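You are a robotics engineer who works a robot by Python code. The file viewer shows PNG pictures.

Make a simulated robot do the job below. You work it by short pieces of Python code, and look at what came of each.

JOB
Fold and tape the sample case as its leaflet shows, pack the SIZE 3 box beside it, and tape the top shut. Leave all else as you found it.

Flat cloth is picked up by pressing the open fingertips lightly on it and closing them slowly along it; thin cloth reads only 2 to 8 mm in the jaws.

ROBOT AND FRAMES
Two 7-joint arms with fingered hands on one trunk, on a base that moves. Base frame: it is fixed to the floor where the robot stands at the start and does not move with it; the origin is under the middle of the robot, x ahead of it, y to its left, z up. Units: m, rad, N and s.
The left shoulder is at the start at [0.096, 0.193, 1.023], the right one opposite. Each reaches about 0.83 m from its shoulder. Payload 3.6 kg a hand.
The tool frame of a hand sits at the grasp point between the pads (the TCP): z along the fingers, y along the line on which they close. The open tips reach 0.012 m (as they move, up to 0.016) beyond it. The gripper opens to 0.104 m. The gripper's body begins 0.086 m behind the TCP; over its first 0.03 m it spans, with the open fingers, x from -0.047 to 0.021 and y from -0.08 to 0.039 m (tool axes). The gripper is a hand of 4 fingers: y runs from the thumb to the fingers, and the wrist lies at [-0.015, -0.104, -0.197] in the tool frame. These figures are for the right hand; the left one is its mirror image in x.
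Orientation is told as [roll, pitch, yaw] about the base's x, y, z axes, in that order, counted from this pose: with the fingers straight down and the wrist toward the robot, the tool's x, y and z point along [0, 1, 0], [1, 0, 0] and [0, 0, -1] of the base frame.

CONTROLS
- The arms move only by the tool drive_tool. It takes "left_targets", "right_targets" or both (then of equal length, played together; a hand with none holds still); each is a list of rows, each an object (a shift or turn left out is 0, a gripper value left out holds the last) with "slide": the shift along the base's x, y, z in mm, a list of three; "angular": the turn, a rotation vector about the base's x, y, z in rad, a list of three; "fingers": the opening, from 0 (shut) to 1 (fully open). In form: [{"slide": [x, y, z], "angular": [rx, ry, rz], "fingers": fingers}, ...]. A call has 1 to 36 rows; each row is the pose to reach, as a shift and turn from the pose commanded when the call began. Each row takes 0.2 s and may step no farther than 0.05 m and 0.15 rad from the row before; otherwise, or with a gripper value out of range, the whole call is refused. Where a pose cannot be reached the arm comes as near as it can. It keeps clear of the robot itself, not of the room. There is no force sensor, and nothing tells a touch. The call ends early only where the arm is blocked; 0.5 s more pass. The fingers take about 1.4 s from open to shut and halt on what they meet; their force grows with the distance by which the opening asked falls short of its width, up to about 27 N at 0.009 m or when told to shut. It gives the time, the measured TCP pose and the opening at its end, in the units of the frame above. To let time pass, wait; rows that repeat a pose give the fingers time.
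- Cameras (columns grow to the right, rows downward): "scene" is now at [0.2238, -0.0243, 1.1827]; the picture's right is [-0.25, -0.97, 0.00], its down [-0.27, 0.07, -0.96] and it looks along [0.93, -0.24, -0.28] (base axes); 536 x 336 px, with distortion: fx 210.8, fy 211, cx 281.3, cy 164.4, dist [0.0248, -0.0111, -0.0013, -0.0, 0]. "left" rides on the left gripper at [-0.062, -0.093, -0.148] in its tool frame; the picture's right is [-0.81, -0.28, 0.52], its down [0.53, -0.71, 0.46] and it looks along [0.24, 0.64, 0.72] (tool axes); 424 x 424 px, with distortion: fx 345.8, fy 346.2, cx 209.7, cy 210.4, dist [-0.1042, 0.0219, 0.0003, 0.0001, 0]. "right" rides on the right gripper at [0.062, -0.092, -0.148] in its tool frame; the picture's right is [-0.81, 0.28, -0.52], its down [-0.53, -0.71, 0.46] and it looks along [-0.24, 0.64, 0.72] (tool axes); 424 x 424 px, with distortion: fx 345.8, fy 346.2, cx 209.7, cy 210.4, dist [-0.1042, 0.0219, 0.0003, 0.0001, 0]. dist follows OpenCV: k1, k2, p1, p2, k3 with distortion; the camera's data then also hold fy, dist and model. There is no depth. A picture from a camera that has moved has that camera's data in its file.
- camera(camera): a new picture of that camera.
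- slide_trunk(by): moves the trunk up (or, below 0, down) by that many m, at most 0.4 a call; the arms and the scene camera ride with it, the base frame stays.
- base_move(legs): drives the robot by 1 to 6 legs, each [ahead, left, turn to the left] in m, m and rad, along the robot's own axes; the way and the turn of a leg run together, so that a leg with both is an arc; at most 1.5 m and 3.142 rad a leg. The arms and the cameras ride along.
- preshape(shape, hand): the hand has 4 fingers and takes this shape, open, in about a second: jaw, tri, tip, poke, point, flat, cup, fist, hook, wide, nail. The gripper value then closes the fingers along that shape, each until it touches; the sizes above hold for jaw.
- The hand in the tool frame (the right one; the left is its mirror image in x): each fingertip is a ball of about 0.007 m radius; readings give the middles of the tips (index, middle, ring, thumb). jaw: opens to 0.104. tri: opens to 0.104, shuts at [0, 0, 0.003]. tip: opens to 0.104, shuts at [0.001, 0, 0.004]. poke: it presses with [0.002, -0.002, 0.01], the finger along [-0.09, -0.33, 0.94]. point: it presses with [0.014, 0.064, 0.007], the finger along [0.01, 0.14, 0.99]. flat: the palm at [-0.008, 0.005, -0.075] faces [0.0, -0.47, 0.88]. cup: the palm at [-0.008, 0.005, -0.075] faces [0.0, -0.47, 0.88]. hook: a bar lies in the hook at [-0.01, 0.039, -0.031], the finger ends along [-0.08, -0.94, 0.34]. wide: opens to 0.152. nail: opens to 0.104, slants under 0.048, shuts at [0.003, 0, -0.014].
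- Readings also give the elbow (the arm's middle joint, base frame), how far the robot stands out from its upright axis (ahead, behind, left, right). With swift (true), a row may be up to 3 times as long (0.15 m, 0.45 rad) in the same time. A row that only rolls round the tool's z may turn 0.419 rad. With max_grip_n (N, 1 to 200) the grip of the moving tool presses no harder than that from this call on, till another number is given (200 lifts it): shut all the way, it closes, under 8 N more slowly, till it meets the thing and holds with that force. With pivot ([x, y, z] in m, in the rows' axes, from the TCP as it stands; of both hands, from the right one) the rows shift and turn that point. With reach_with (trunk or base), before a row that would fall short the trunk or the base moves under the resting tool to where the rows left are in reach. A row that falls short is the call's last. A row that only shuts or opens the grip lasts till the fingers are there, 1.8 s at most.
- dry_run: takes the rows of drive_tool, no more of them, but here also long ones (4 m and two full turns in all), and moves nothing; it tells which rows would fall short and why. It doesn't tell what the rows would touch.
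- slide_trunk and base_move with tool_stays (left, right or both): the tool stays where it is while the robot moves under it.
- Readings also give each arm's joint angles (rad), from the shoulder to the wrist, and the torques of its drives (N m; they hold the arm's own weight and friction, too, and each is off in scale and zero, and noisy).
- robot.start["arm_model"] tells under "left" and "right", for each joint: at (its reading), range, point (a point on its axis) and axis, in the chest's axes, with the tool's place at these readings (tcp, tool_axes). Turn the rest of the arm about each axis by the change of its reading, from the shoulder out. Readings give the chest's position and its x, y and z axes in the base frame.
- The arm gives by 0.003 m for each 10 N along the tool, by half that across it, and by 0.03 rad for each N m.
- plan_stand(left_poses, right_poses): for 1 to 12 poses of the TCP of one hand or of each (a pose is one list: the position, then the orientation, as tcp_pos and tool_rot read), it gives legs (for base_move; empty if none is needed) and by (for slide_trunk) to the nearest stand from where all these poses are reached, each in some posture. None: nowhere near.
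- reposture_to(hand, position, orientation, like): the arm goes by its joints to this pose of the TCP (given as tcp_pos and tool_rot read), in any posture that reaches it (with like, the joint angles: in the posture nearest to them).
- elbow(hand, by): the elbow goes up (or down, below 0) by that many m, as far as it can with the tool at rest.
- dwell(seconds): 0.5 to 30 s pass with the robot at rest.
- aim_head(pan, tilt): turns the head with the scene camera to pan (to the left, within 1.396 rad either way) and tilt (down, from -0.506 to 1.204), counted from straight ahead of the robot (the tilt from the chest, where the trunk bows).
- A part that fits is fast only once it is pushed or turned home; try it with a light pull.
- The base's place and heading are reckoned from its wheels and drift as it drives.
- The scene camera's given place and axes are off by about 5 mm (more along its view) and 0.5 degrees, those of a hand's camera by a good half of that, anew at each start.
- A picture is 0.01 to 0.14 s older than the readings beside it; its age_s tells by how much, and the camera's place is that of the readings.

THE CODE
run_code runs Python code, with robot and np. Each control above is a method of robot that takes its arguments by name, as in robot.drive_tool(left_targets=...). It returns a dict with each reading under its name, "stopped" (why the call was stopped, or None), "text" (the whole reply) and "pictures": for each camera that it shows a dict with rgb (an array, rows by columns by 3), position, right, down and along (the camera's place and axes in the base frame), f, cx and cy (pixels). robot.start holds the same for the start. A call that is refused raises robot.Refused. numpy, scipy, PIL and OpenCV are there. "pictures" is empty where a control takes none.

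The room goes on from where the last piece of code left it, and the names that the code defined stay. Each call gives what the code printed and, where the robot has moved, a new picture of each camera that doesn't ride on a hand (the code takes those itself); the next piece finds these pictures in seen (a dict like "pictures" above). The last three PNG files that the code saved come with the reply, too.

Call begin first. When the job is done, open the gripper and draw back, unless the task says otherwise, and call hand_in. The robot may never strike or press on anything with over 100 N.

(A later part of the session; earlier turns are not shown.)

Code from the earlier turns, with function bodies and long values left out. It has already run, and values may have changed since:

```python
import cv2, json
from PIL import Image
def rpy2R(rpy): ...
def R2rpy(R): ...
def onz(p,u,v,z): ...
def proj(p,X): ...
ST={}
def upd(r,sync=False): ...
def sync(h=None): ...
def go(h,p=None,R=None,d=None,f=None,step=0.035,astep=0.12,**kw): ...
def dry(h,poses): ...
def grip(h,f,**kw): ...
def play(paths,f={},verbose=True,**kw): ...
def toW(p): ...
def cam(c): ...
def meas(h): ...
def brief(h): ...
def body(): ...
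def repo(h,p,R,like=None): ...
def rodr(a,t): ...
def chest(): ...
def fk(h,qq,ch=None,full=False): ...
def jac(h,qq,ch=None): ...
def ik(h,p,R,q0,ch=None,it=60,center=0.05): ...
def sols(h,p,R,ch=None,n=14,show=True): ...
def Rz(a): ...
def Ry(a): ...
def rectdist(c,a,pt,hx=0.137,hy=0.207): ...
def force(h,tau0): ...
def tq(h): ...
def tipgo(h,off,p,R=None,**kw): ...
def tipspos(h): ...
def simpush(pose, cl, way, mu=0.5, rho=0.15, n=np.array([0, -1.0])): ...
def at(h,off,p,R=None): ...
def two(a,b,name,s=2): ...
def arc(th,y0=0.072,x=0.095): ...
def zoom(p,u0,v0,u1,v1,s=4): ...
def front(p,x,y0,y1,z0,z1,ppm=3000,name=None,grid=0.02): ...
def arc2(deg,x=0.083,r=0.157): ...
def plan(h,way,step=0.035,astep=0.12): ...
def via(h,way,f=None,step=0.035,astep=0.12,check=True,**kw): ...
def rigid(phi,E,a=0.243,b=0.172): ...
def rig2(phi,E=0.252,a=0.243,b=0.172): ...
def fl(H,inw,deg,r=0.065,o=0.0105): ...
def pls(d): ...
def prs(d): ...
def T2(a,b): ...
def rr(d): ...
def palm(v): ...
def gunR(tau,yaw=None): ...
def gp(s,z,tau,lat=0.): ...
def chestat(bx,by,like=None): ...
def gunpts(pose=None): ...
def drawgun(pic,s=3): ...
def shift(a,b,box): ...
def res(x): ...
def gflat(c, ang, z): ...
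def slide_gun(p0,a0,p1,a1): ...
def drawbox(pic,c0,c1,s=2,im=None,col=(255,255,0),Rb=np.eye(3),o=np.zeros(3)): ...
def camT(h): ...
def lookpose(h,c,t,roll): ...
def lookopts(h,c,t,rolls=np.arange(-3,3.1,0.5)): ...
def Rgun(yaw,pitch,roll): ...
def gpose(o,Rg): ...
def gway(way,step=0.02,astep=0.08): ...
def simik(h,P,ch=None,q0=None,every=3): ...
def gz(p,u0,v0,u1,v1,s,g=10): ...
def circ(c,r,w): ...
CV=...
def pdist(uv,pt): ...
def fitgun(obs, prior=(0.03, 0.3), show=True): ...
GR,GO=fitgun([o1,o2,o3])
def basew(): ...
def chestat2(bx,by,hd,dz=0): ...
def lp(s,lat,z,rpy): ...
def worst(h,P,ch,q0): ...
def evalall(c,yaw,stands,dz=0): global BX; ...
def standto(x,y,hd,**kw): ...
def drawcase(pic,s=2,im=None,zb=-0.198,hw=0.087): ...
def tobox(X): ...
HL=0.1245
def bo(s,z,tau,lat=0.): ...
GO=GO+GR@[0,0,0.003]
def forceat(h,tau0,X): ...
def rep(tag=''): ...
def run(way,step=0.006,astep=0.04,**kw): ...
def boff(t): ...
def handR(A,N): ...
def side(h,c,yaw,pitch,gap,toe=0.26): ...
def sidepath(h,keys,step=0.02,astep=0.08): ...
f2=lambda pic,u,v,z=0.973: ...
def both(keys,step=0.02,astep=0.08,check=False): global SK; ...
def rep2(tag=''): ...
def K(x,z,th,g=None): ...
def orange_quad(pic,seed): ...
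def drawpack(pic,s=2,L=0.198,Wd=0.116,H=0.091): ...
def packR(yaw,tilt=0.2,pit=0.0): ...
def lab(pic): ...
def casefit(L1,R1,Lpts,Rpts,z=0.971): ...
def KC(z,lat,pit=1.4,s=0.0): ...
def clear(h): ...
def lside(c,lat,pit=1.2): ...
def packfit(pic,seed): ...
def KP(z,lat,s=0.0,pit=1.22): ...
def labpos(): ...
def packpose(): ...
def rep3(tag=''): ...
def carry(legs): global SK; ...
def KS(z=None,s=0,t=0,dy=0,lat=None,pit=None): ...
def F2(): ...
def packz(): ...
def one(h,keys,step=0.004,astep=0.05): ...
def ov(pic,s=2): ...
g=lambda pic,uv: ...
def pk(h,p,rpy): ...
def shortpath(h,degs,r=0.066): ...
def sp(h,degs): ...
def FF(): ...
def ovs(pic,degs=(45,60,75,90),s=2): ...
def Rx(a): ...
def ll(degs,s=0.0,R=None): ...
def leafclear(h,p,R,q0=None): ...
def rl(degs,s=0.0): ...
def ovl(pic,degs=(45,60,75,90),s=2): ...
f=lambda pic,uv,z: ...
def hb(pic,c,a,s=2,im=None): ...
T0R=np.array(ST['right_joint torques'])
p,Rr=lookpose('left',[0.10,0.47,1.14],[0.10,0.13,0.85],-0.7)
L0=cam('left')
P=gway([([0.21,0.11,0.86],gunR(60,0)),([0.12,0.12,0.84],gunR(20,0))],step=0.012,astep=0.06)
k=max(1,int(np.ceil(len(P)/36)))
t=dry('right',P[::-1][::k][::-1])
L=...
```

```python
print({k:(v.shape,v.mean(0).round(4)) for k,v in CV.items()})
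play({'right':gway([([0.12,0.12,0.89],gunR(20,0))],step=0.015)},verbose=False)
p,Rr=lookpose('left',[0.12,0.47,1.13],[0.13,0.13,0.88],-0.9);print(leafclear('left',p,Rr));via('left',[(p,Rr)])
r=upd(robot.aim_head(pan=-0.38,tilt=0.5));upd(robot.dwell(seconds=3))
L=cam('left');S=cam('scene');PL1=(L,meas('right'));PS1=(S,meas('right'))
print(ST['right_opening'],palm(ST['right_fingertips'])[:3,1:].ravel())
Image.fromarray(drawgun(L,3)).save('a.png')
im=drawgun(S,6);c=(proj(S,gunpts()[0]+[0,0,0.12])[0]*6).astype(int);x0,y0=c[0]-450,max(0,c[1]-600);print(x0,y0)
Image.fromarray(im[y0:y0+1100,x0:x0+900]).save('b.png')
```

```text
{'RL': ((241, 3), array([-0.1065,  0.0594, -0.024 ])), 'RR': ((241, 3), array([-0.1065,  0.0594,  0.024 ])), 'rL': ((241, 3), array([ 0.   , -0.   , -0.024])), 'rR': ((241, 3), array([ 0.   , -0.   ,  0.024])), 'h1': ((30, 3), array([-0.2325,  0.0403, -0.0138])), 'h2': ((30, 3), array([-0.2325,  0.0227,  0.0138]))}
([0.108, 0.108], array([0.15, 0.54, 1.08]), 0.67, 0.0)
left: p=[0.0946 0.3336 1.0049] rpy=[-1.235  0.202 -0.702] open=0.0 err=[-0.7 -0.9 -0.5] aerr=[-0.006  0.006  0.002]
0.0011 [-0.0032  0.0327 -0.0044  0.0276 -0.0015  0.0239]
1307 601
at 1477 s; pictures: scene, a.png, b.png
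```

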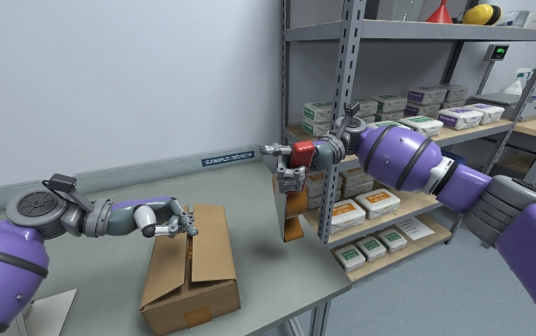

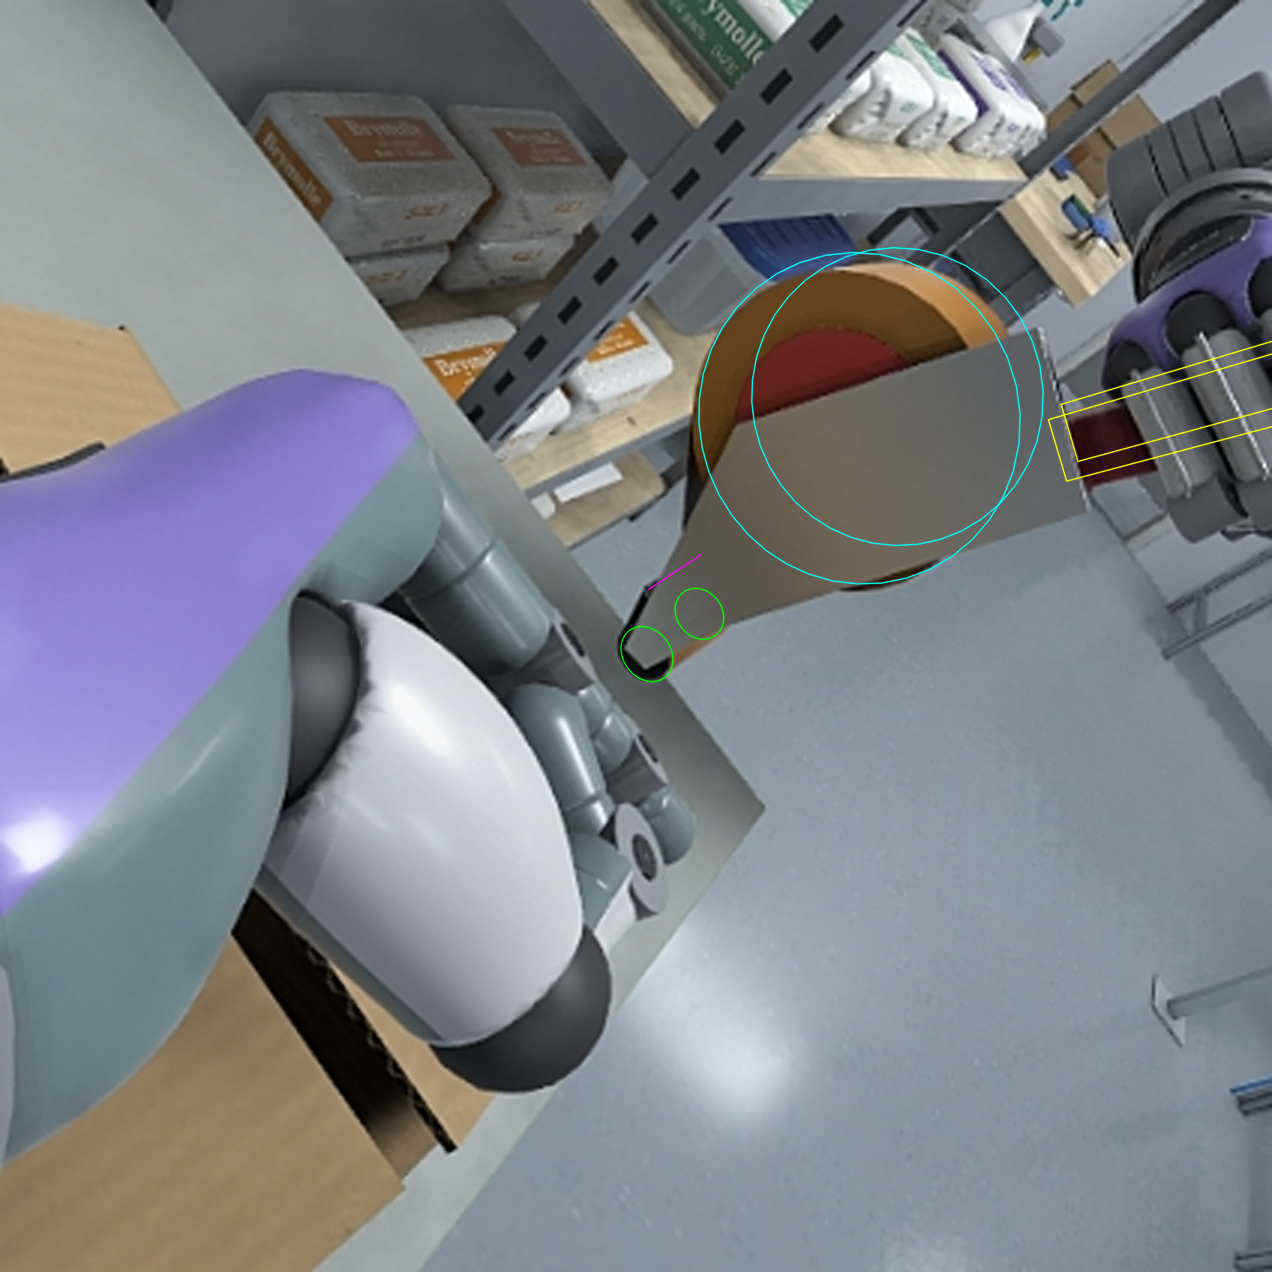

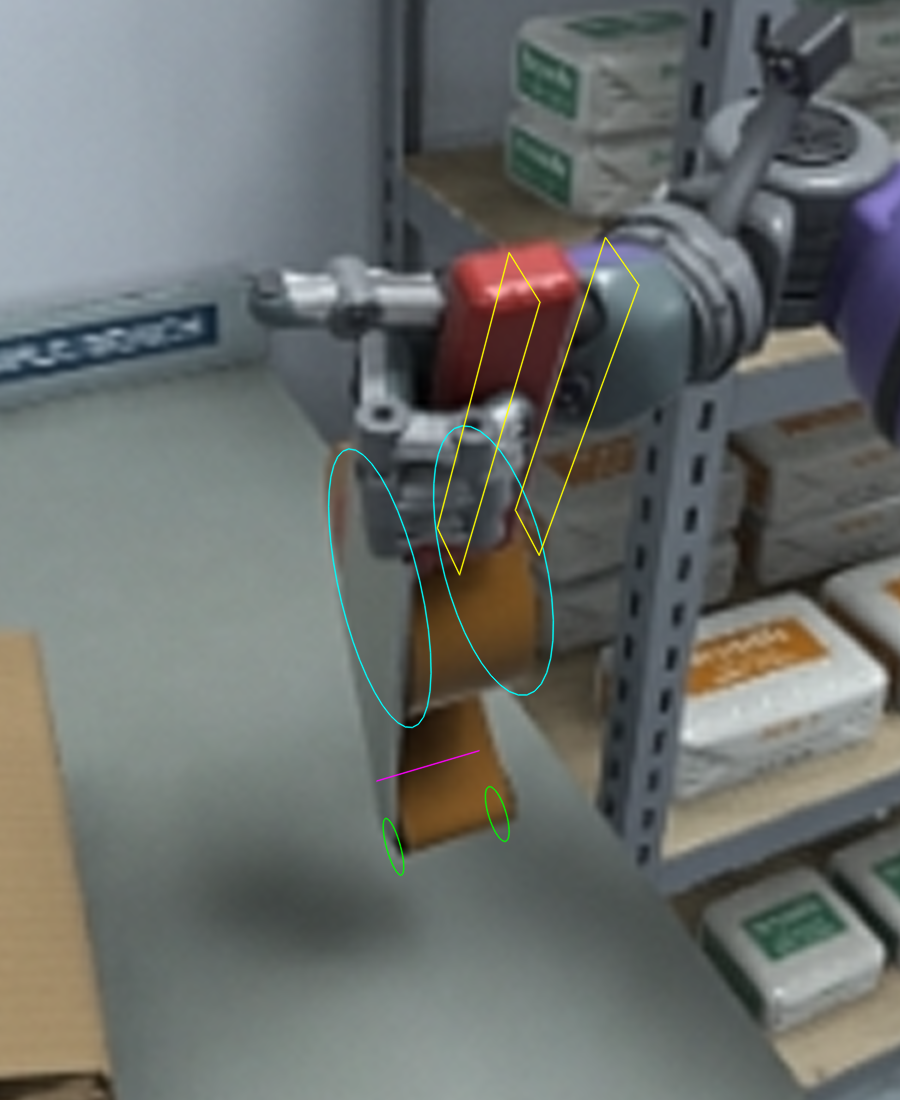

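```python
l3=lambda P:[(u/3-1/3,v/3-1/3) for u,v in P]
s6=lambda P:[((u+x0+.5)/6-.5+2.5,(v+y0+.5)/6-.5+3) for u,v in P]
obs=[(PL1[0],PL1[1],1.0,{'RL':l3([(830,270),(900,283),(950,318),(965,345),(694,445),(703,378),(745,312),(790,280),(880,589),(925,573)]),'RR':l3([(900,263),(950,278),(990,310),(1006,336)]),'rL':l3([(619,645),(632,670),(652,680),(670,670),(626,626)])}),
(PS1[0],PS1[1],0.7,{(-0.293,0.0315,0):np.array(s6([(512,272)])[0]),'rL':s6([(406,858)]),'rR':s6([(517,820)]),'RR':s6([(535,620),(534,672)])})]
GRold,GOold=GR.copy(),GO.copy()
GR,GO=fitgun(obs)
print(GR.round(3),GO.round(4),gunpts()[0],R2rpy(gunpts()[1]@gunR(20,0).T@rpy2R([0,0,0])))
Image.fromarray(drawgun(L,3)[150:750,550:1272]).save('a.png')
im=drawgun(S,6);Image.fromarray(im[y0:y0+1100,x0:x0+900]).save('b.png')
```

```text
dx [ 0.0061 -0.0038  0.0109  0.0545 -0.0903  0.0036] res [ 0.1 -0.3 -0.9  0.6 -0.5  0.8  1.7  0.7  0.5 -0.3 -0.9 -0.2  0.7  1.9
 -0.8  0.4  0.  -1.2 -1.5  0.4  1.2  0.1  0.   0.6  0.4  0.2 -0.1  0.4
  0.2 -0.3  0. ] sd [0.0007 0.001  0.0015 0.0236 0.011  0.0095]
[[-0.967  0.242 -0.073]
 [ 0.17   0.41  -0.896]
 [-0.187 -0.879 -0.438]] [-0.2429  0.0209 -0.0807] [0.1164 0.1089 0.8828] [-0.066  -0.0017 -0.0836]
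at 1477 s; pictures: a.png, b.png
```

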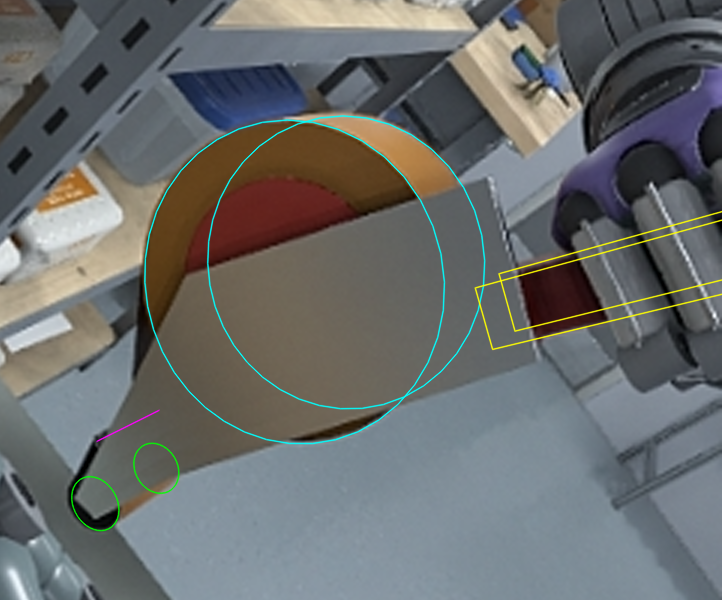

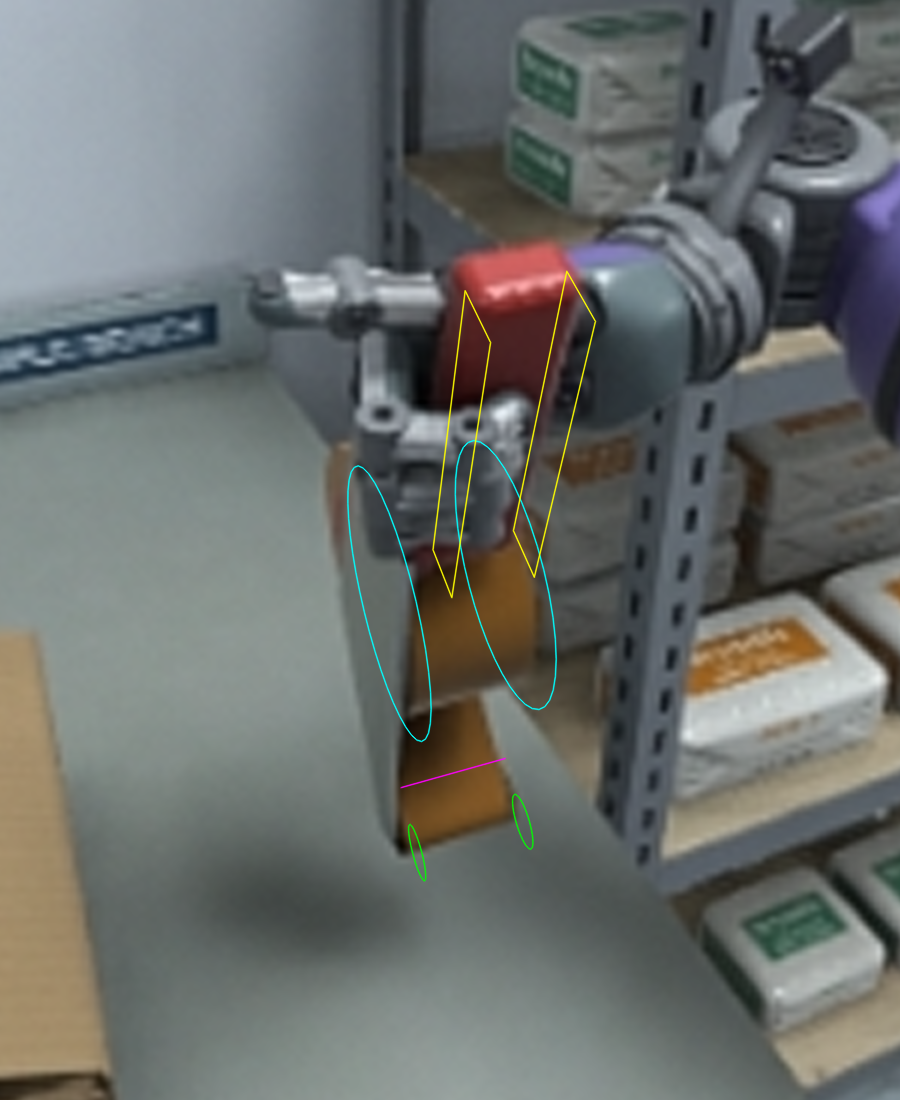

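```python
BX=dict(c=np.array([0.178,0.3525,0.887]),yaw=-0.055)
way=[(HL+0.04,0.07,0),(HL+0.03,-0.05,0),(HL+0.005,-0.05,0),(HL+0.005,0.005,0),(0.114,0.01,0),(0.06,0.01,5),(0.0,0.01,10),(-0.075,0.01,15)]
P=[gp(*w) for w in way]
qR=np.array(ST['right_joint angles']);qL=np.array(ST['left_joint angles'])
for st in((-0.265,0.268,0.30,0),(-0.265,0.268,0.30,-0.04),(-0.265,0.268,0.30,-0.08),(-0.29,0.268,0.30,-0.04),(-0.265,0.30,0.25,-0.04),(-0.265,0.24,0.35,-0.04)):
    ch=chestat2(*st);qq=qR.copy();out=[]
    for p,Rr in P:
        qq,e,mg,pts=ik('right',p,Rr,qq,ch);out.append((round(mg,2) if e<0.002 else -round(e,3),round(qq[3],2)))
    ql,e,mg,pts=ik('left',*lp(-0.015,0,0.005,[0,0,-1.57]),qL,ch)
    print(st,out,'left',round(mg,2),round(e,3),ql.round(2))
print([ (k,ST[k]) for k in ST if 'stands' in k])
```

```text
(-0.265, 0.268, 0.3, 0) [(0.33, np.float64(0.62)), (0.32, np.float64(0.62)), (0.41, np.float64(0.9)), (0.43, np.float64(0.98)), (0.47, np.float64(1.1)), (0.62, np.float64(1.55)), (0.59, np.float64(1.92)), (0.23, np.float64(2.29))] left 0.65 0.0 [ 1.55  0.4  -1.14  1.67  1.58 -1.36 -0.81]
(-0.265, 0.268, 0.3, -0.04) [(0.33, np.float64(0.59)), (0.35, np.float64(0.7)), (0.43, np.float64(0.96)), (0.44, np.float64(1.0)), (0.48, np.float64(1.12)), (0.63, np.float64(1.56)), (0.59, np.float64(1.93)), (0.22, np.float64(2.29))] left 0.62 0.0 [ 1.64  0.41 -1.13  1.7   1.65 -1.38 -0.75]
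(-0.265, 0.268, 0.3, -0.08) [(0.31, np.float64(0.5)), (0.36, np.float64(0.75)), (0.44, np.float64(0.99)), (0.44, np.float64(0.99)), (0.48, np.float64(1.11)), (0.62, np.float64(1.55)), (0.6, np.float64(1.91)), (0.24, np.float64(2.28))] left 0.6 0.0 [ 1.74  0.41 -1.13  1.7   1.72 -1.41 -0.7 ]
(-0.29, 0.268, 0.3, -0.04) [(-0.015, np.float64(0.33)), (-0.006, np.float64(0.29)), (0.31, np.float64(0.7)), (0.33, np.float64(0.75)), (0.38, np.float64(0.91)), (0.53, np.float64(1.42)), (0.66, np.float64(1.82)), (0.31, np.float64(2.2))] left 0.61 0.0 [ 1.67  0.35 -1.14  1.57  1.66 -1.39 -0.82]
(-0.265, 0.3, 0.25, -0.04) [(0.26, np.float64(0.49)), (0.28, np.float64(0.63)), (0.37, np.float64(0.92)), (0.39, np.float64(0.96)), (0.43, np.float64(1.08)), (0.58, np.float64(1.54)), (0.6, np.float64(1.92)), (0.22, np.float64(2.29))] left 0.65 0.0 [ 1.63  0.4  -1.13  1.73  1.6  -1.36 -0.66]
(-0.265, 0.24, 0.35, -0.04) [(0.38, np.float64(0.66)), (0.39, np.float64(0.76)), (0.47, np.float64(1.0)), (0.48, np.float64(1.03)), (0.52, np.float64(1.15)), (0.66, np.float64(1.57)), (0.58, np.float64(1.93)), (0.22, np.float64(2.29))] left 0.6 0.0 [ 1.66  0.4  -1.14  1.65  1.69 -1.41 -0.83]
[('stands out', [0.61, 0.26, 0.409, 0.501])]
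at 1477 s; pictures: none, as the robot has not moved
```

```python
via('left',[(np.array([0.08,0.30,1.10]),[0,0,-1.7])])
upd(robot.preshape(shape='jaw',hand='left'));sync('left');grip('left',0.5,verbose=False)
P=gway([([0.12,0.08,0.975],gunR(15,-0.2))],step=0.015,astep=0.05);print(dry('right',P)[:60]);play({'right':P})
body();print(np.round(ST['right_joint angles'],2),np.round(ST['left_joint angles'],2))
def wr(h): return fk(h,np.array(ST[h+'_joint angles']),chest(),True)[2][5]
b,h0=basew();T=lambda p,bb,hd:np.r_[bb,0]+Rz(hd-h0)@(p-np.r_[b,0])
for nm,p in(('lwrist',wr('left')),('ltcp',meas('left')[0]),('roller',gunpts()[0]),('rwrist',wr('right')),('lelbow',toW(ST['left_elbow'])),('relbow',toW(ST['right_elbow']))): print(nm,p.round(2),T(p,b,0.31).round(2),T(p,[-0.255,0.262],0.31).round(2))
```

```text
left: p=[0.0795 0.2995 1.0993] rpy=[-0.004  0.006 -1.702] open=0.0 err=[-0.5 -0.5 -0.7] aerr=[ 0.006  0.003 -0.002]
every row is in reach
right fingertips at the last pose, as 
right: p=[0.0436 0.13   1.2151] rpy=[1.52  0.06  0.919] open=0.0011 err=[ 0.6 -0.6  0.4] aerr=[-0.004 -0.002  0.005]
base [-0.4074  0.319 ] 0.003 chest [-0.3559  0.3192  1.1763] bow 0.49 travel [-0.401, 0.135] elbows [-0.0374  0.5844  1.126 ] [-0.1296 -0.0968  1.1059]
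[ 1.68  0.87 -0.71  1.27  2.67 -1.67  0.45] [ 1.87  0.3  -0.81  1.5   1.66 -1.7  -0.52]
lwrist [0.11 0.4  1.3 ] [0.06 0.55 1.3 ] [0.21 0.5  1.3 ]
ltcp [0.08 0.3  1.1 ] [0.06 0.45 1.1 ] [0.22 0.39 1.1 ]
roller [0.12 0.08 0.98] [0.17 0.25 0.98] [0.32 0.19 0.98]
rwrist [ 0.14 -0.07  1.22] [0.23 0.11 1.22] [0.38 0.05 1.22]
lelbow [-0.04  0.58  1.13] [-0.13  0.68  1.13] [0.02 0.63 1.13]
relbow [-0.13 -0.1   1.11] [-0.02  0.01  1.11] [ 0.14 -0.05  1.11]
at 1485 s; pictures: scene
```

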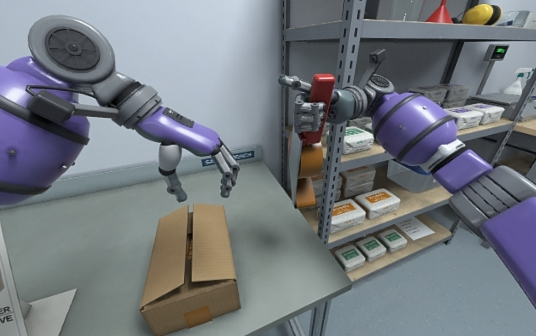

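```python
standto(-0.255,0.262,0.31)
upd(robot.aim_head(pan=-0.15,tilt=0.8))
via('left',[lp(-0.015,0,0.10,[0,0,-1.57])])
L=cam('left');S=cam('scene')
def ovl2(pic,deg=70,s=2,im=None):
    if im is None: im=cv2.resize(pic['rgb'],None,fx=s,fy=s,interpolation=cv2.INTER_CUBIC)
    e=Rz(BX['yaw']);x_,y_=e[:,0],e[:,1]
    for sg in(1,-1):
        H=BX['c']+sg*0.083*y_;E=fl(H,-sg*y_,deg,0.083,0);X=np.array([H+0.12*x_,E+0.12*x_,E,E-0.12*x_,H-0.12*x_]);uv=(proj(pic,X)+.5)*s-.5
        cv2.polylines(im,[np.round(uv*16).astype(np.int32)],False,(255,255,0),1,cv2.LINE_AA,4)
    return drawbox(pic,[-HL,-0.085,-0.107],[HL,0.085,0],s,im,(0,255,0),e,BX['c'])
Image.fromarray(ovl2(L,s=3)).save('a.png');print(tobox(tipspos('left')).round(3))
```

```text
None []
base [-0.2622  0.2589] 0.302 chest [-0.2104  0.275   1.1765] bow 0.49 travel [-0.4, 0.136] elbows [0.0151 0.6236 1.128 ] [ 0.1261 -0.0566  1.1053]
left: p=[0.163  0.3537 0.9894] rpy=[ 0.001 -0.004 -1.62 ] open=0.052 err=[0.  0.4 2.4] aerr=[-0.004 -0.001  0.005]
[[-0.02  -0.033  0.099]
 [-0.003 -0.033  0.098]
 [ 0.013 -0.033  0.102]
 [-0.015  0.034  0.099]]
at 1491 s; pictures: scene, a.png
```

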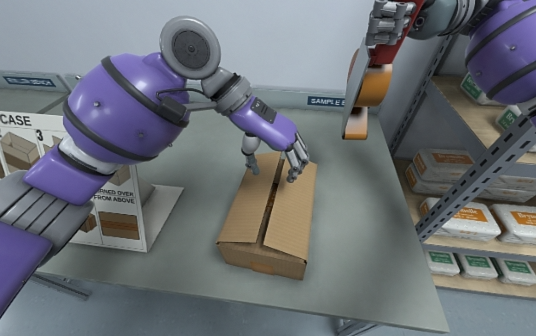

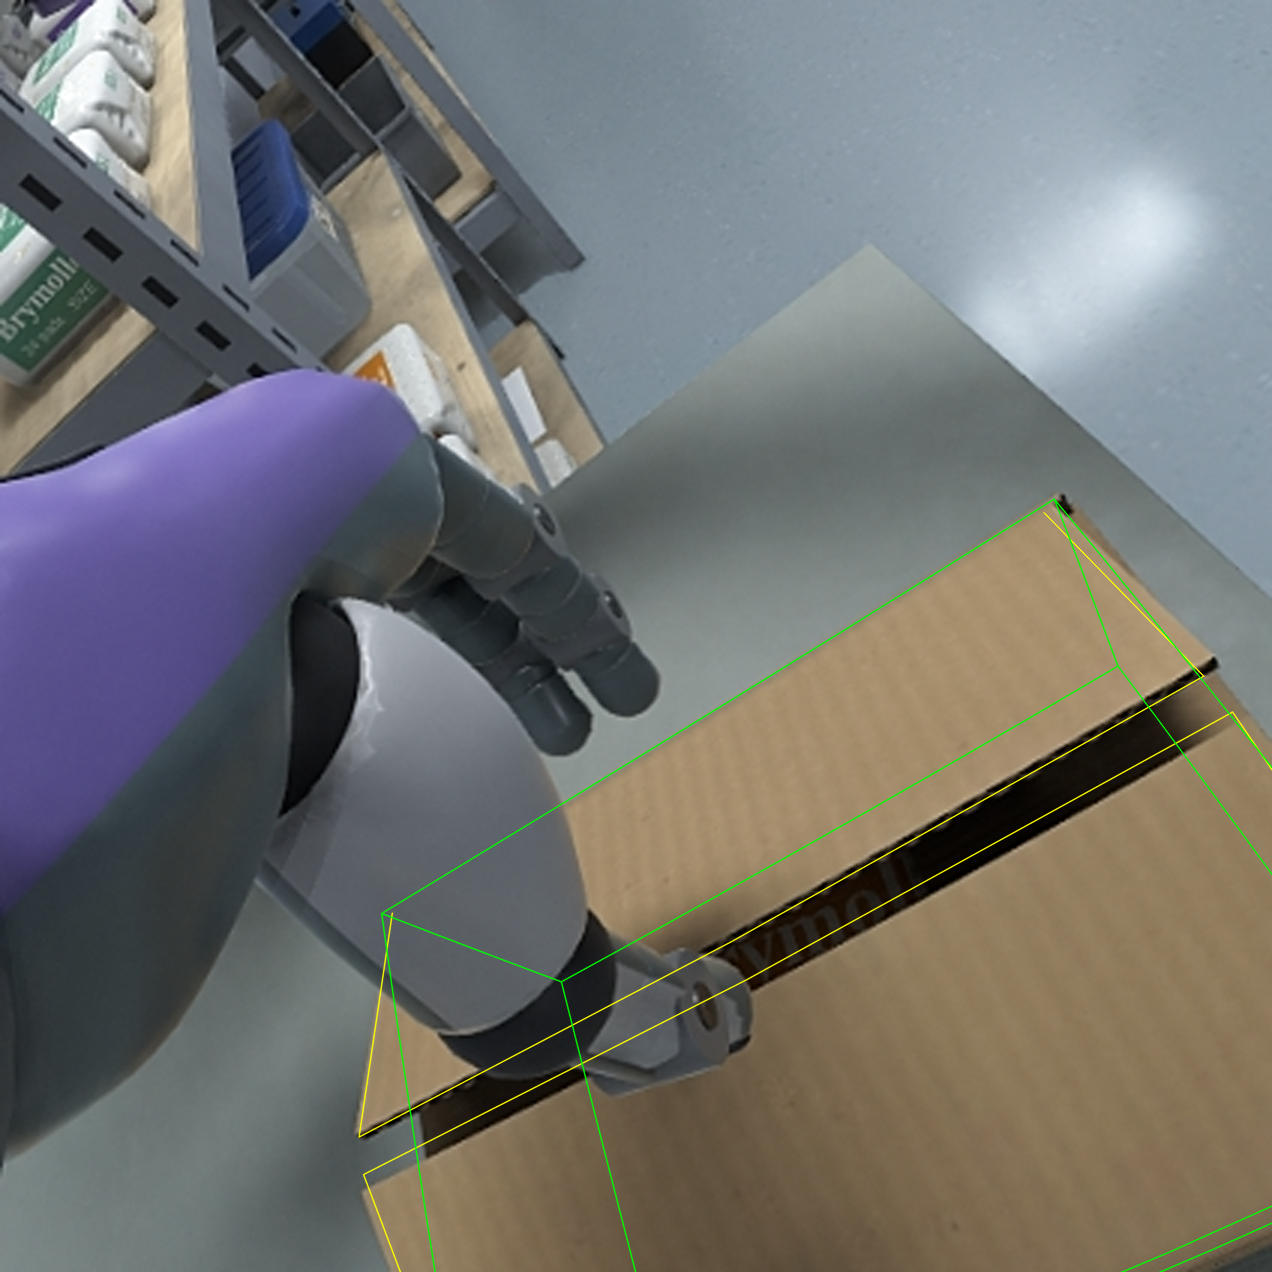

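```python
via('left',[lp(-0.015,0.001,0.045,[0,0,-1.57])],step=0.02,verbose=False)
T0L=np.array(ST['left_joint torques']);T0R=np.array(ST['right_joint torques'])
for z in (0.025,0.014,0.009,0.006,0.004,0.002,0.0):
    play({'left':plan('left',[lp(-0.015,0.001,z,[0,0,-1.57])],step=0.006)},verbose=False);f=force('left',T0L);print(z,f.round(1),(tobox(tipspos('left'))[:,2]*1000).round(1))
    if f[2]>17: break
ZL=z
L=cam('left');Image.fromarray(drawcase(L,3,zb=-0.107,hw=0.085)).save('a.png')
```

```text
0.025 [ 0.9 -2.1  1.9] [25.4 25.5 28.6 25.6]
0.014 [ 1.1 -2.5  4.3] [15.7 15.7 18.9 16.3]
0.009 [ 1.4 -2.   5.5] [10.7 10.6 13.7 11.2]
0.006 [ 1.7 -1.6  9.3] [ 9.3 10.5 14.3 10.9]
0.004 [ 1.6 -3.  14.7] [10.9 10.6 14.7 10.9]
0.002 [ 1.2 -4.5 16.3] [10.   9.8 14.  10.6]
0.0 [ 1.3 -3.4 20.8] [ 9.1  9.6 13.8 10.9]
at 1498 s; pictures: scene, a.png
```

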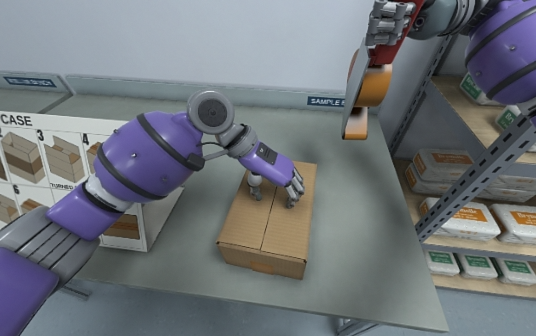

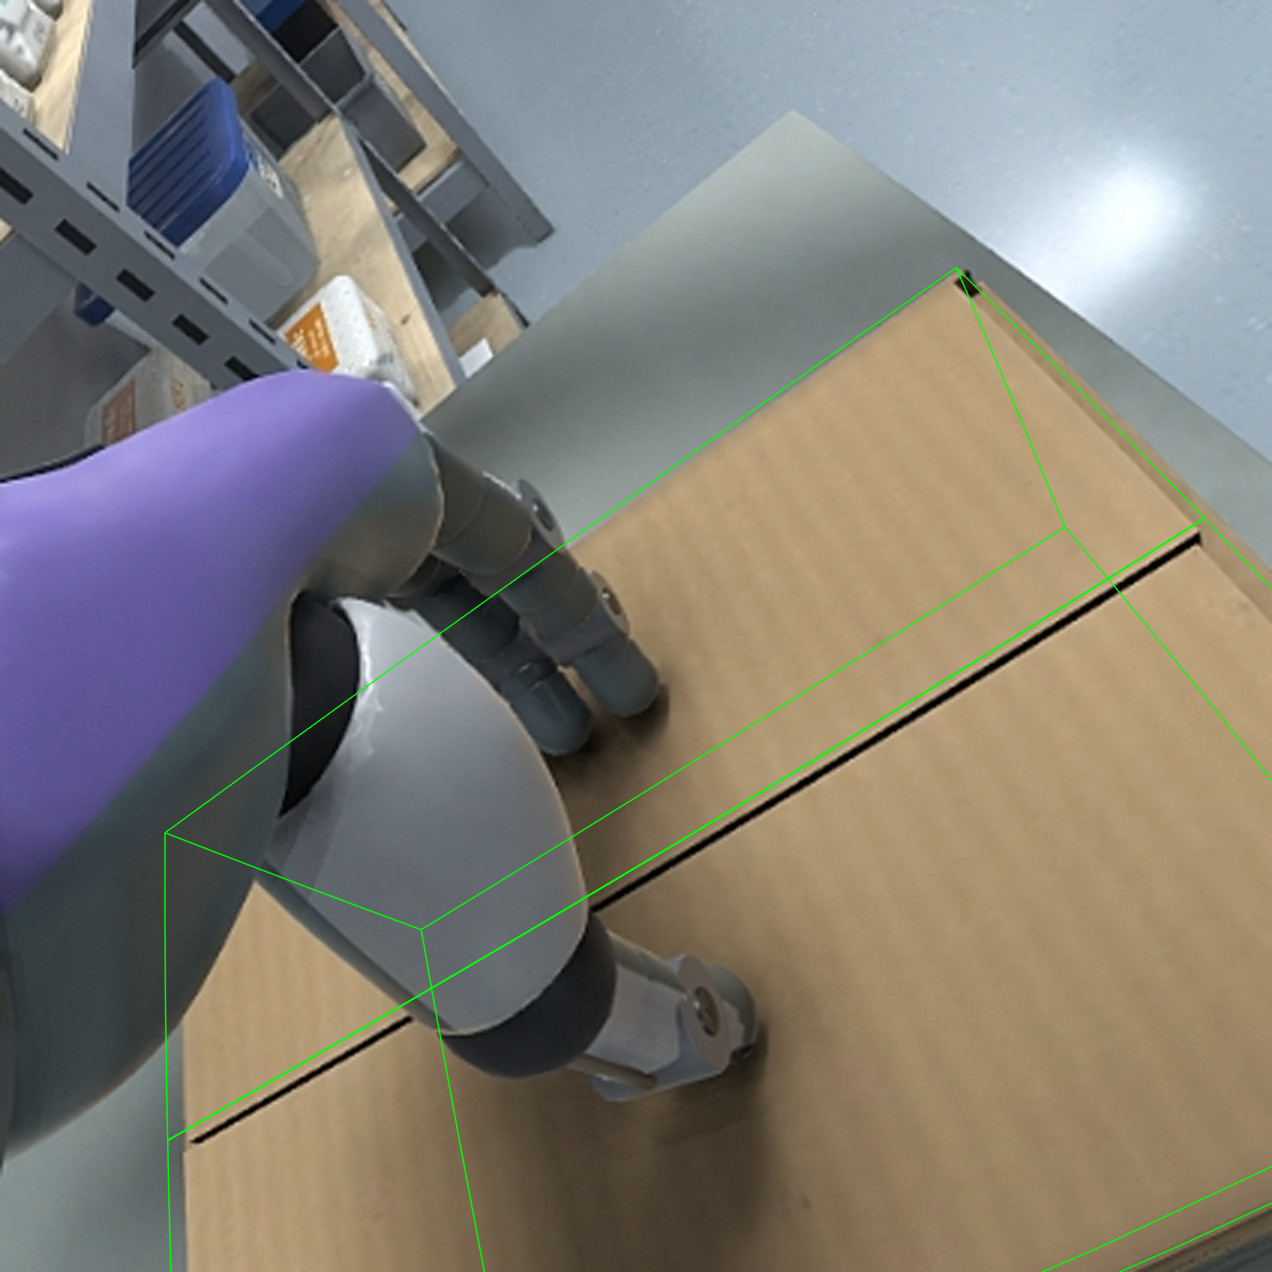

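```python
for z in (0.887,0.889,0.891):
    a=onz(L,1200/3-1/3,537/3-1/3,z);b=onz(L,190/3-1/3,1142/3-1/3,z);print(z,tobox(a),tobox(b),np.linalg.norm(a-b))
z=0.8895;a=onz(L,1200/3-1/3,537/3-1/3,z);b=onz(L,190/3-1/3,1142/3-1/3,z)
BX=dict(c=(a+b)/2,yaw=float(np.arctan2((b-a)[1],(b-a)[0])));print(BX)
go('left',d=[0,0,0.0015],verbose=False)
P=gway([bo(HL+0.035,0.085,3,-0.06),bo(HL+0.038,0.05,0),bo(HL+0.034,0.0,0)],step=0.015,astep=0.05);t=dry('right',P);print(t[:200])
if t.startswith('every'):
    play({'right':P});T0R=np.array(ST['right_joint torques']);rep()
    print(np.round(ST['right_joint angles'],2))
    L=cam('left');S=cam('scene');Image.fromarray(drawgun(L,3)).save('a.png')
    im=drawcase(S,6,drawgun(S,6),zb=-0.107,hw=0.085);c=(proj(S,gunpts()[0])[0]*6).astype(int);x0,y0=c[0]-500,max(0,c[1]-700);Image.fromarray(im[y0:y0+1300,x0:x0+1000]).save('b.png')
```

```text
0.887 [-0.1219  0.0026  0.    ] [0.1167 0.0033 0.    ] 0.23863498283614595
0.889 [-0.1214  0.0037  0.002 ] [0.1143 0.0044 0.002 ] 0.23565390872201541
0.891 [-0.1208  0.0049  0.004 ] [0.1118 0.0056 0.004 ] 0.232672834607885
{'c': array([0.1745, 0.3571, 0.8895]), 'yaw': -0.0520345911081426}
every row is in reach
right fingertips at the last pose, as now bent (base frame): [[1.182, -0.312, 1.142], [1.182, -0.314, 1.126], [1.182, -0.313, 1.108], [1.221, -0.255, 1.174]]
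right: p=[0.3107 0.3827 1.1427] rpy=[1.755 0.171 1.084] open=0.0008 err=[-3.3 -1.5 -0.5] aerr=[-0.003 -0.006 -0.004]
 roller [156.8  -2.5  -0.2] FR [0. 0. 0.] aerr [-0.003 -0.006 -0.004] FL [ 1.1 -0.4 19.5] open 0.0008 tips [-4.5 32.5 -4.4 27.6 -3.6 23.5]
[ 1.69  0.39 -0.71  0.79  2.42 -1.51  0.44]
at 1502 s; pictures: scene, a.png, b.png
```

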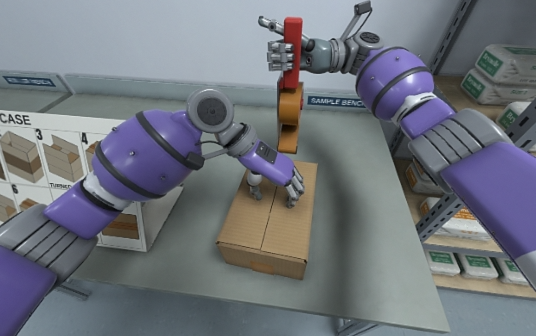

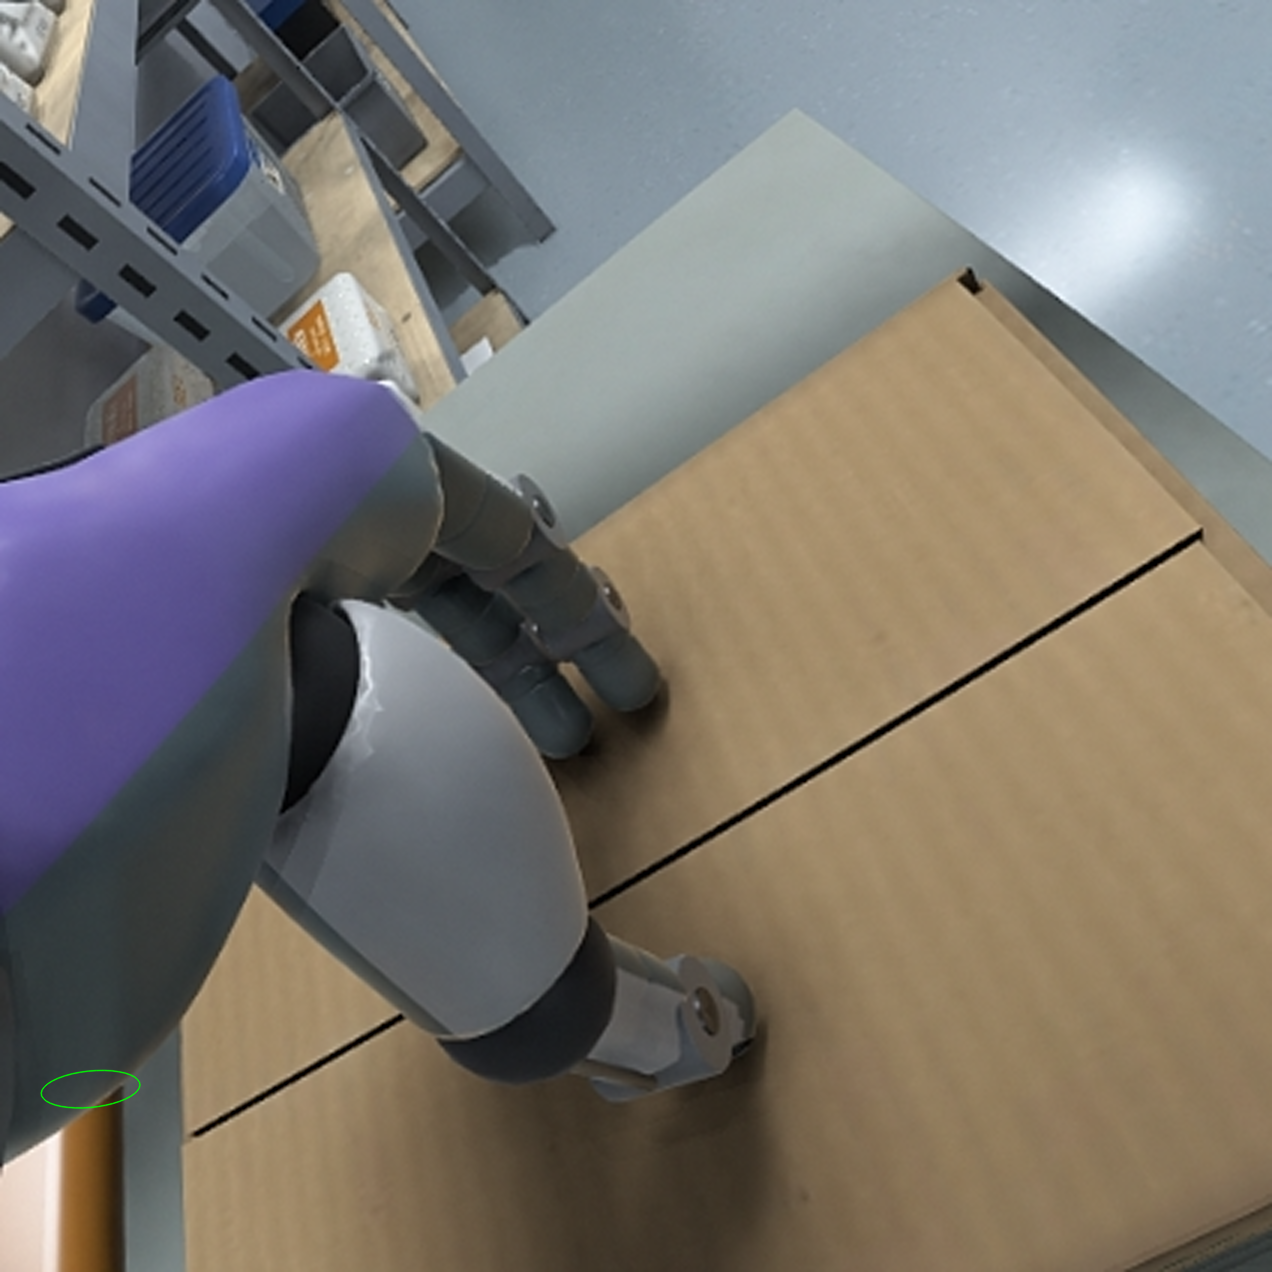

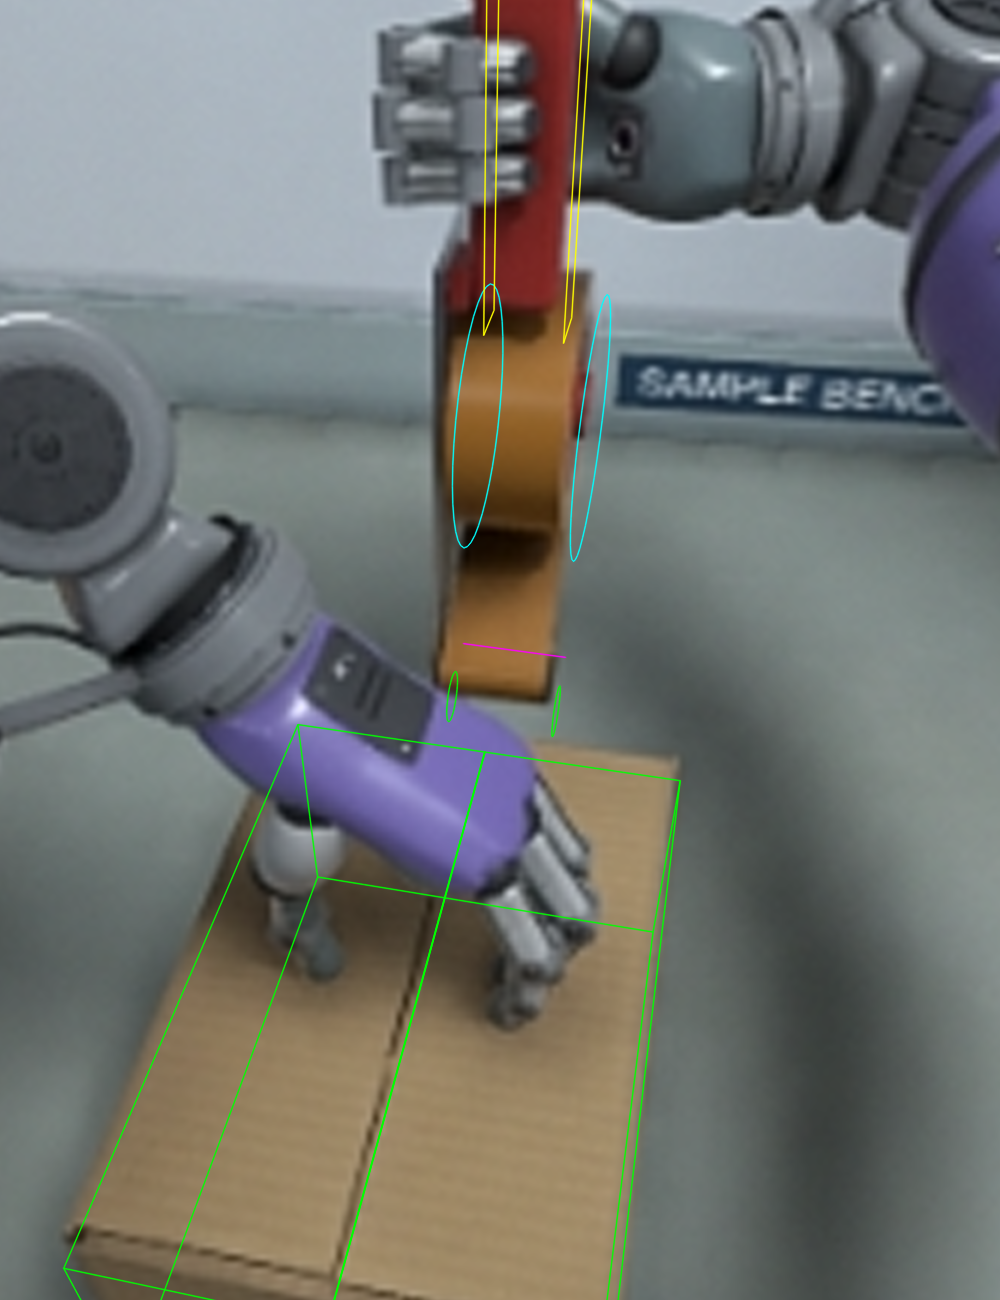

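```python
RW=HL+0.0115;LT=0.001
run([(RW+0.014,-0.05,0,LT)],step=0.012);T0R=np.array(ST['right_joint torques']);rep('down')
for ds in (0.004,-0.002,-0.006,-0.010,-0.014):
    run([(RW+ds,-0.05,0,LT)],step=0.004);rep(str(ds))
L=cam('left');S=cam('scene')
def shot(name='b.png',S=None):
    S=S or cam('scene');im=cv2.resize(S['rgb'],None,fx=6,fy=6,interpolation=cv2.INTER_CUBIC);c=(proj(S,BX['c'])[0]*6).astype(int);x0,y0=max(0,c[0]-500),max(0,c[1]-750);Image.fromarray(im[y0:y0+1300,x0:x0+1000]).save(name)
shot()
```

```text
down roller [149.3   1.5 -48.8] FR [0. 0. 0.] aerr [ 0.004 -0.004  0.004] FL [ 1.1 -0.5 18.9] open 0.0008 tips [-4.5 32.5 -4.4 27.6 -3.6 23.5]
0.004 roller [141.2   2.1 -48.4] FR [ 0.2 -0.8  0.1] aerr [ 0.001 -0.004  0.004] FL [ 1.4 -0.8 18.8] open 0.0008 tips [-4.5 32.5 -4.4 27.6 -3.6 23.5]
-0.002 roller [136.1   1.  -48.3] FR [ 0.9  0.  -0.1] aerr [ 0.001 -0.013  0.002] FL [ 1.  -0.5 18.3] open 0.0008 tips [-4.5 32.5 -4.4 27.6 -3.6 23.5]
-0.006 roller [133.9   1.5 -50.2] FR [ 2.4 -0.7  0.7] aerr [-0.001 -0.017  0.003] FL [ 1.  -0.5 19.1] open 0.0008 tips [-4.5 32.5 -4.6 27.6 -3.6 23.5]
-0.01 roller [130.2   1.3 -49.6] FR [ 2.6 -0.2  0.1] aerr [ 0.002 -0.018  0.003] FL [ 1.  -0.8 18.7] open 0.0008 tips [-4.5 32.5 -5.7 27.8 -4.1 23. ]
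-0.014 roller [130.3   2.  -50.5] FR [ 3.8 -0.7  0.7] aerr [ 0.004 -0.029  0.004] FL [ 0.7 -0.5 19. ] open 0.0008 tips [-4.5 32.5 -5.7 27.8 -4.1 23. ]
at 1508 s; pictures: scene, b.png
```

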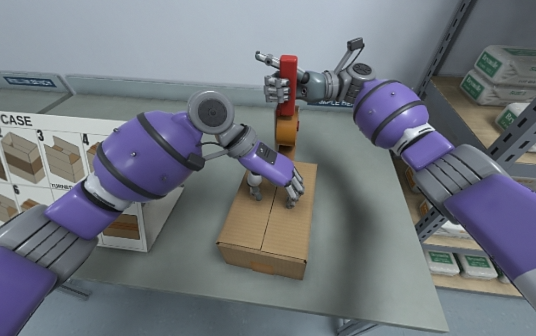

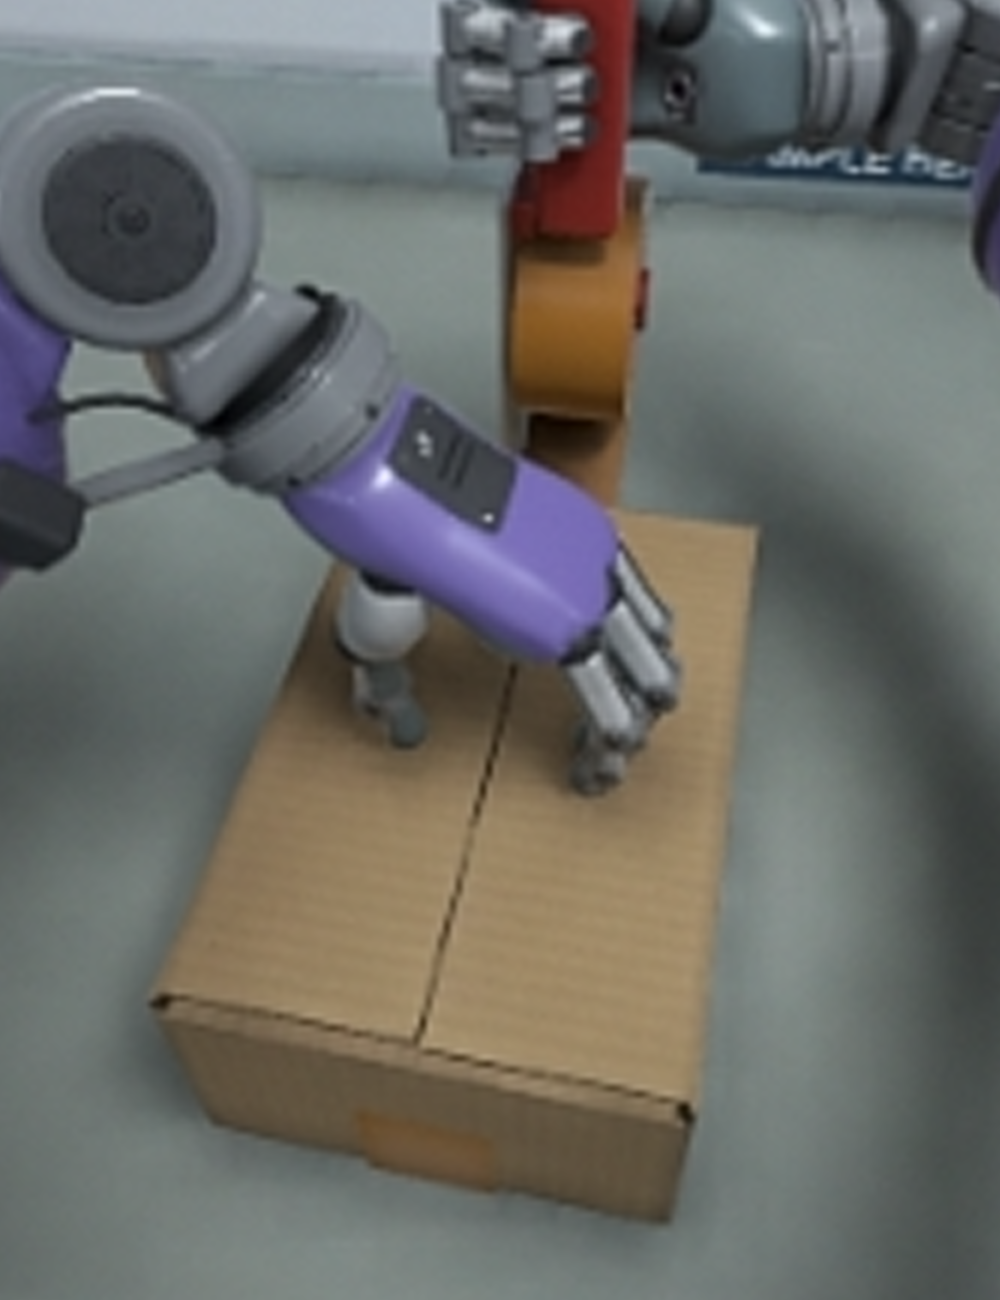

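```python
run([(RW-0.016,-0.05,0,LT)],step=0.004);upd(robot.dwell(seconds=0.6));rep('press')
for w in [(RW-0.016,-0.038),(RW-0.016,-0.025),(RW-0.016,-0.010),(RW-0.013,-0.003),(RW-0.006,0.005),(RW-0.003,0.015),(0.114,0.016)]:
    run([w+(0,LT)],step=0.004);rep(str(np.round(w,4)))
shot();L=cam('left');Image.fromarray(drawgun(L,3)).save('a.png')
```

```text
press roller [128.    2.6 -49.4] FR [ 4.5 -0.5  0.7] aerr [ 0.005 -0.034  0.005] FL [ 0.8 -0.7 18.8] open 0.0008 tips [-4.5 32.5 -5.7 27.8 -4.9 23.3]
[ 0.12  -0.038] roller [127.8   1.  -36.8] FR [ 4.2 -0.8  0.1] aerr [ 0.003 -0.03   0.001] FL [ 0.9 -0.6 18.9] open 0.0008 tips [-4.5 32.5 -5.7 27.8 -4.9 23.3]
[ 0.12  -0.025] roller [127.3   1.  -25.6] FR [ 3.8 -0.5 -0.5] aerr [ 0.002 -0.03   0.006] FL [ 0.9 -0.5 19. ] open 0.0008 tips [-4.5 32.5 -5.7 27.8 -4.9 23.3]
[ 0.12 -0.01] roller [127.4   1.6 -10.3] FR [ 3.8 -1.   0. ] aerr [ 0.001 -0.032  0.005] FL [ 0.8 -0.5 18.6] open 0.0008 tips [-4.5 32.5 -5.7 27.8 -5.5 21.8]
[ 0.123 -0.003] roller [128.8   1.6  -2.7] FR [ 3.  -0.9  1.2] aerr [ 0.002 -0.028  0.005] FL [ 1.2 -1.  18.4] open 0.0008 tips [-4.5 32.5 -5.7 27.8 -5.1 22. ]
[0.13  0.005] roller [128.8   2.9   4.9] FR [ 0.1 -1.3  0.4] aerr [ 0.003 -0.     0.005] FL [ 1.5 -0.7 18.9] open 0.0008 tips [-4.5 32.5 -6.2 27.2 -5.1 22. ]
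[0.133 0.015] roller [131.8   2.3  15.2] FR [-0.2 -0.6  0.1] aerr [0.003 0.002 0.005] FL [ 1.5 -0.8 18.5] open 0.0008 tips [-4.5 32.5 -6.2 27.2 -5.1 22. ]
[0.114 0.016] roller [113.3   0.5  15.4] FR [-0.5 -0.9  0.4] aerr [-0.001 -0.001  0.002] FL [ 1.5 -0.8 18.6] open 0.0008 tips [-4.5 32.5 -6.2 27.2 -5.1 22. ]
at 1517 s; pictures: scene, b.png, a.png
```

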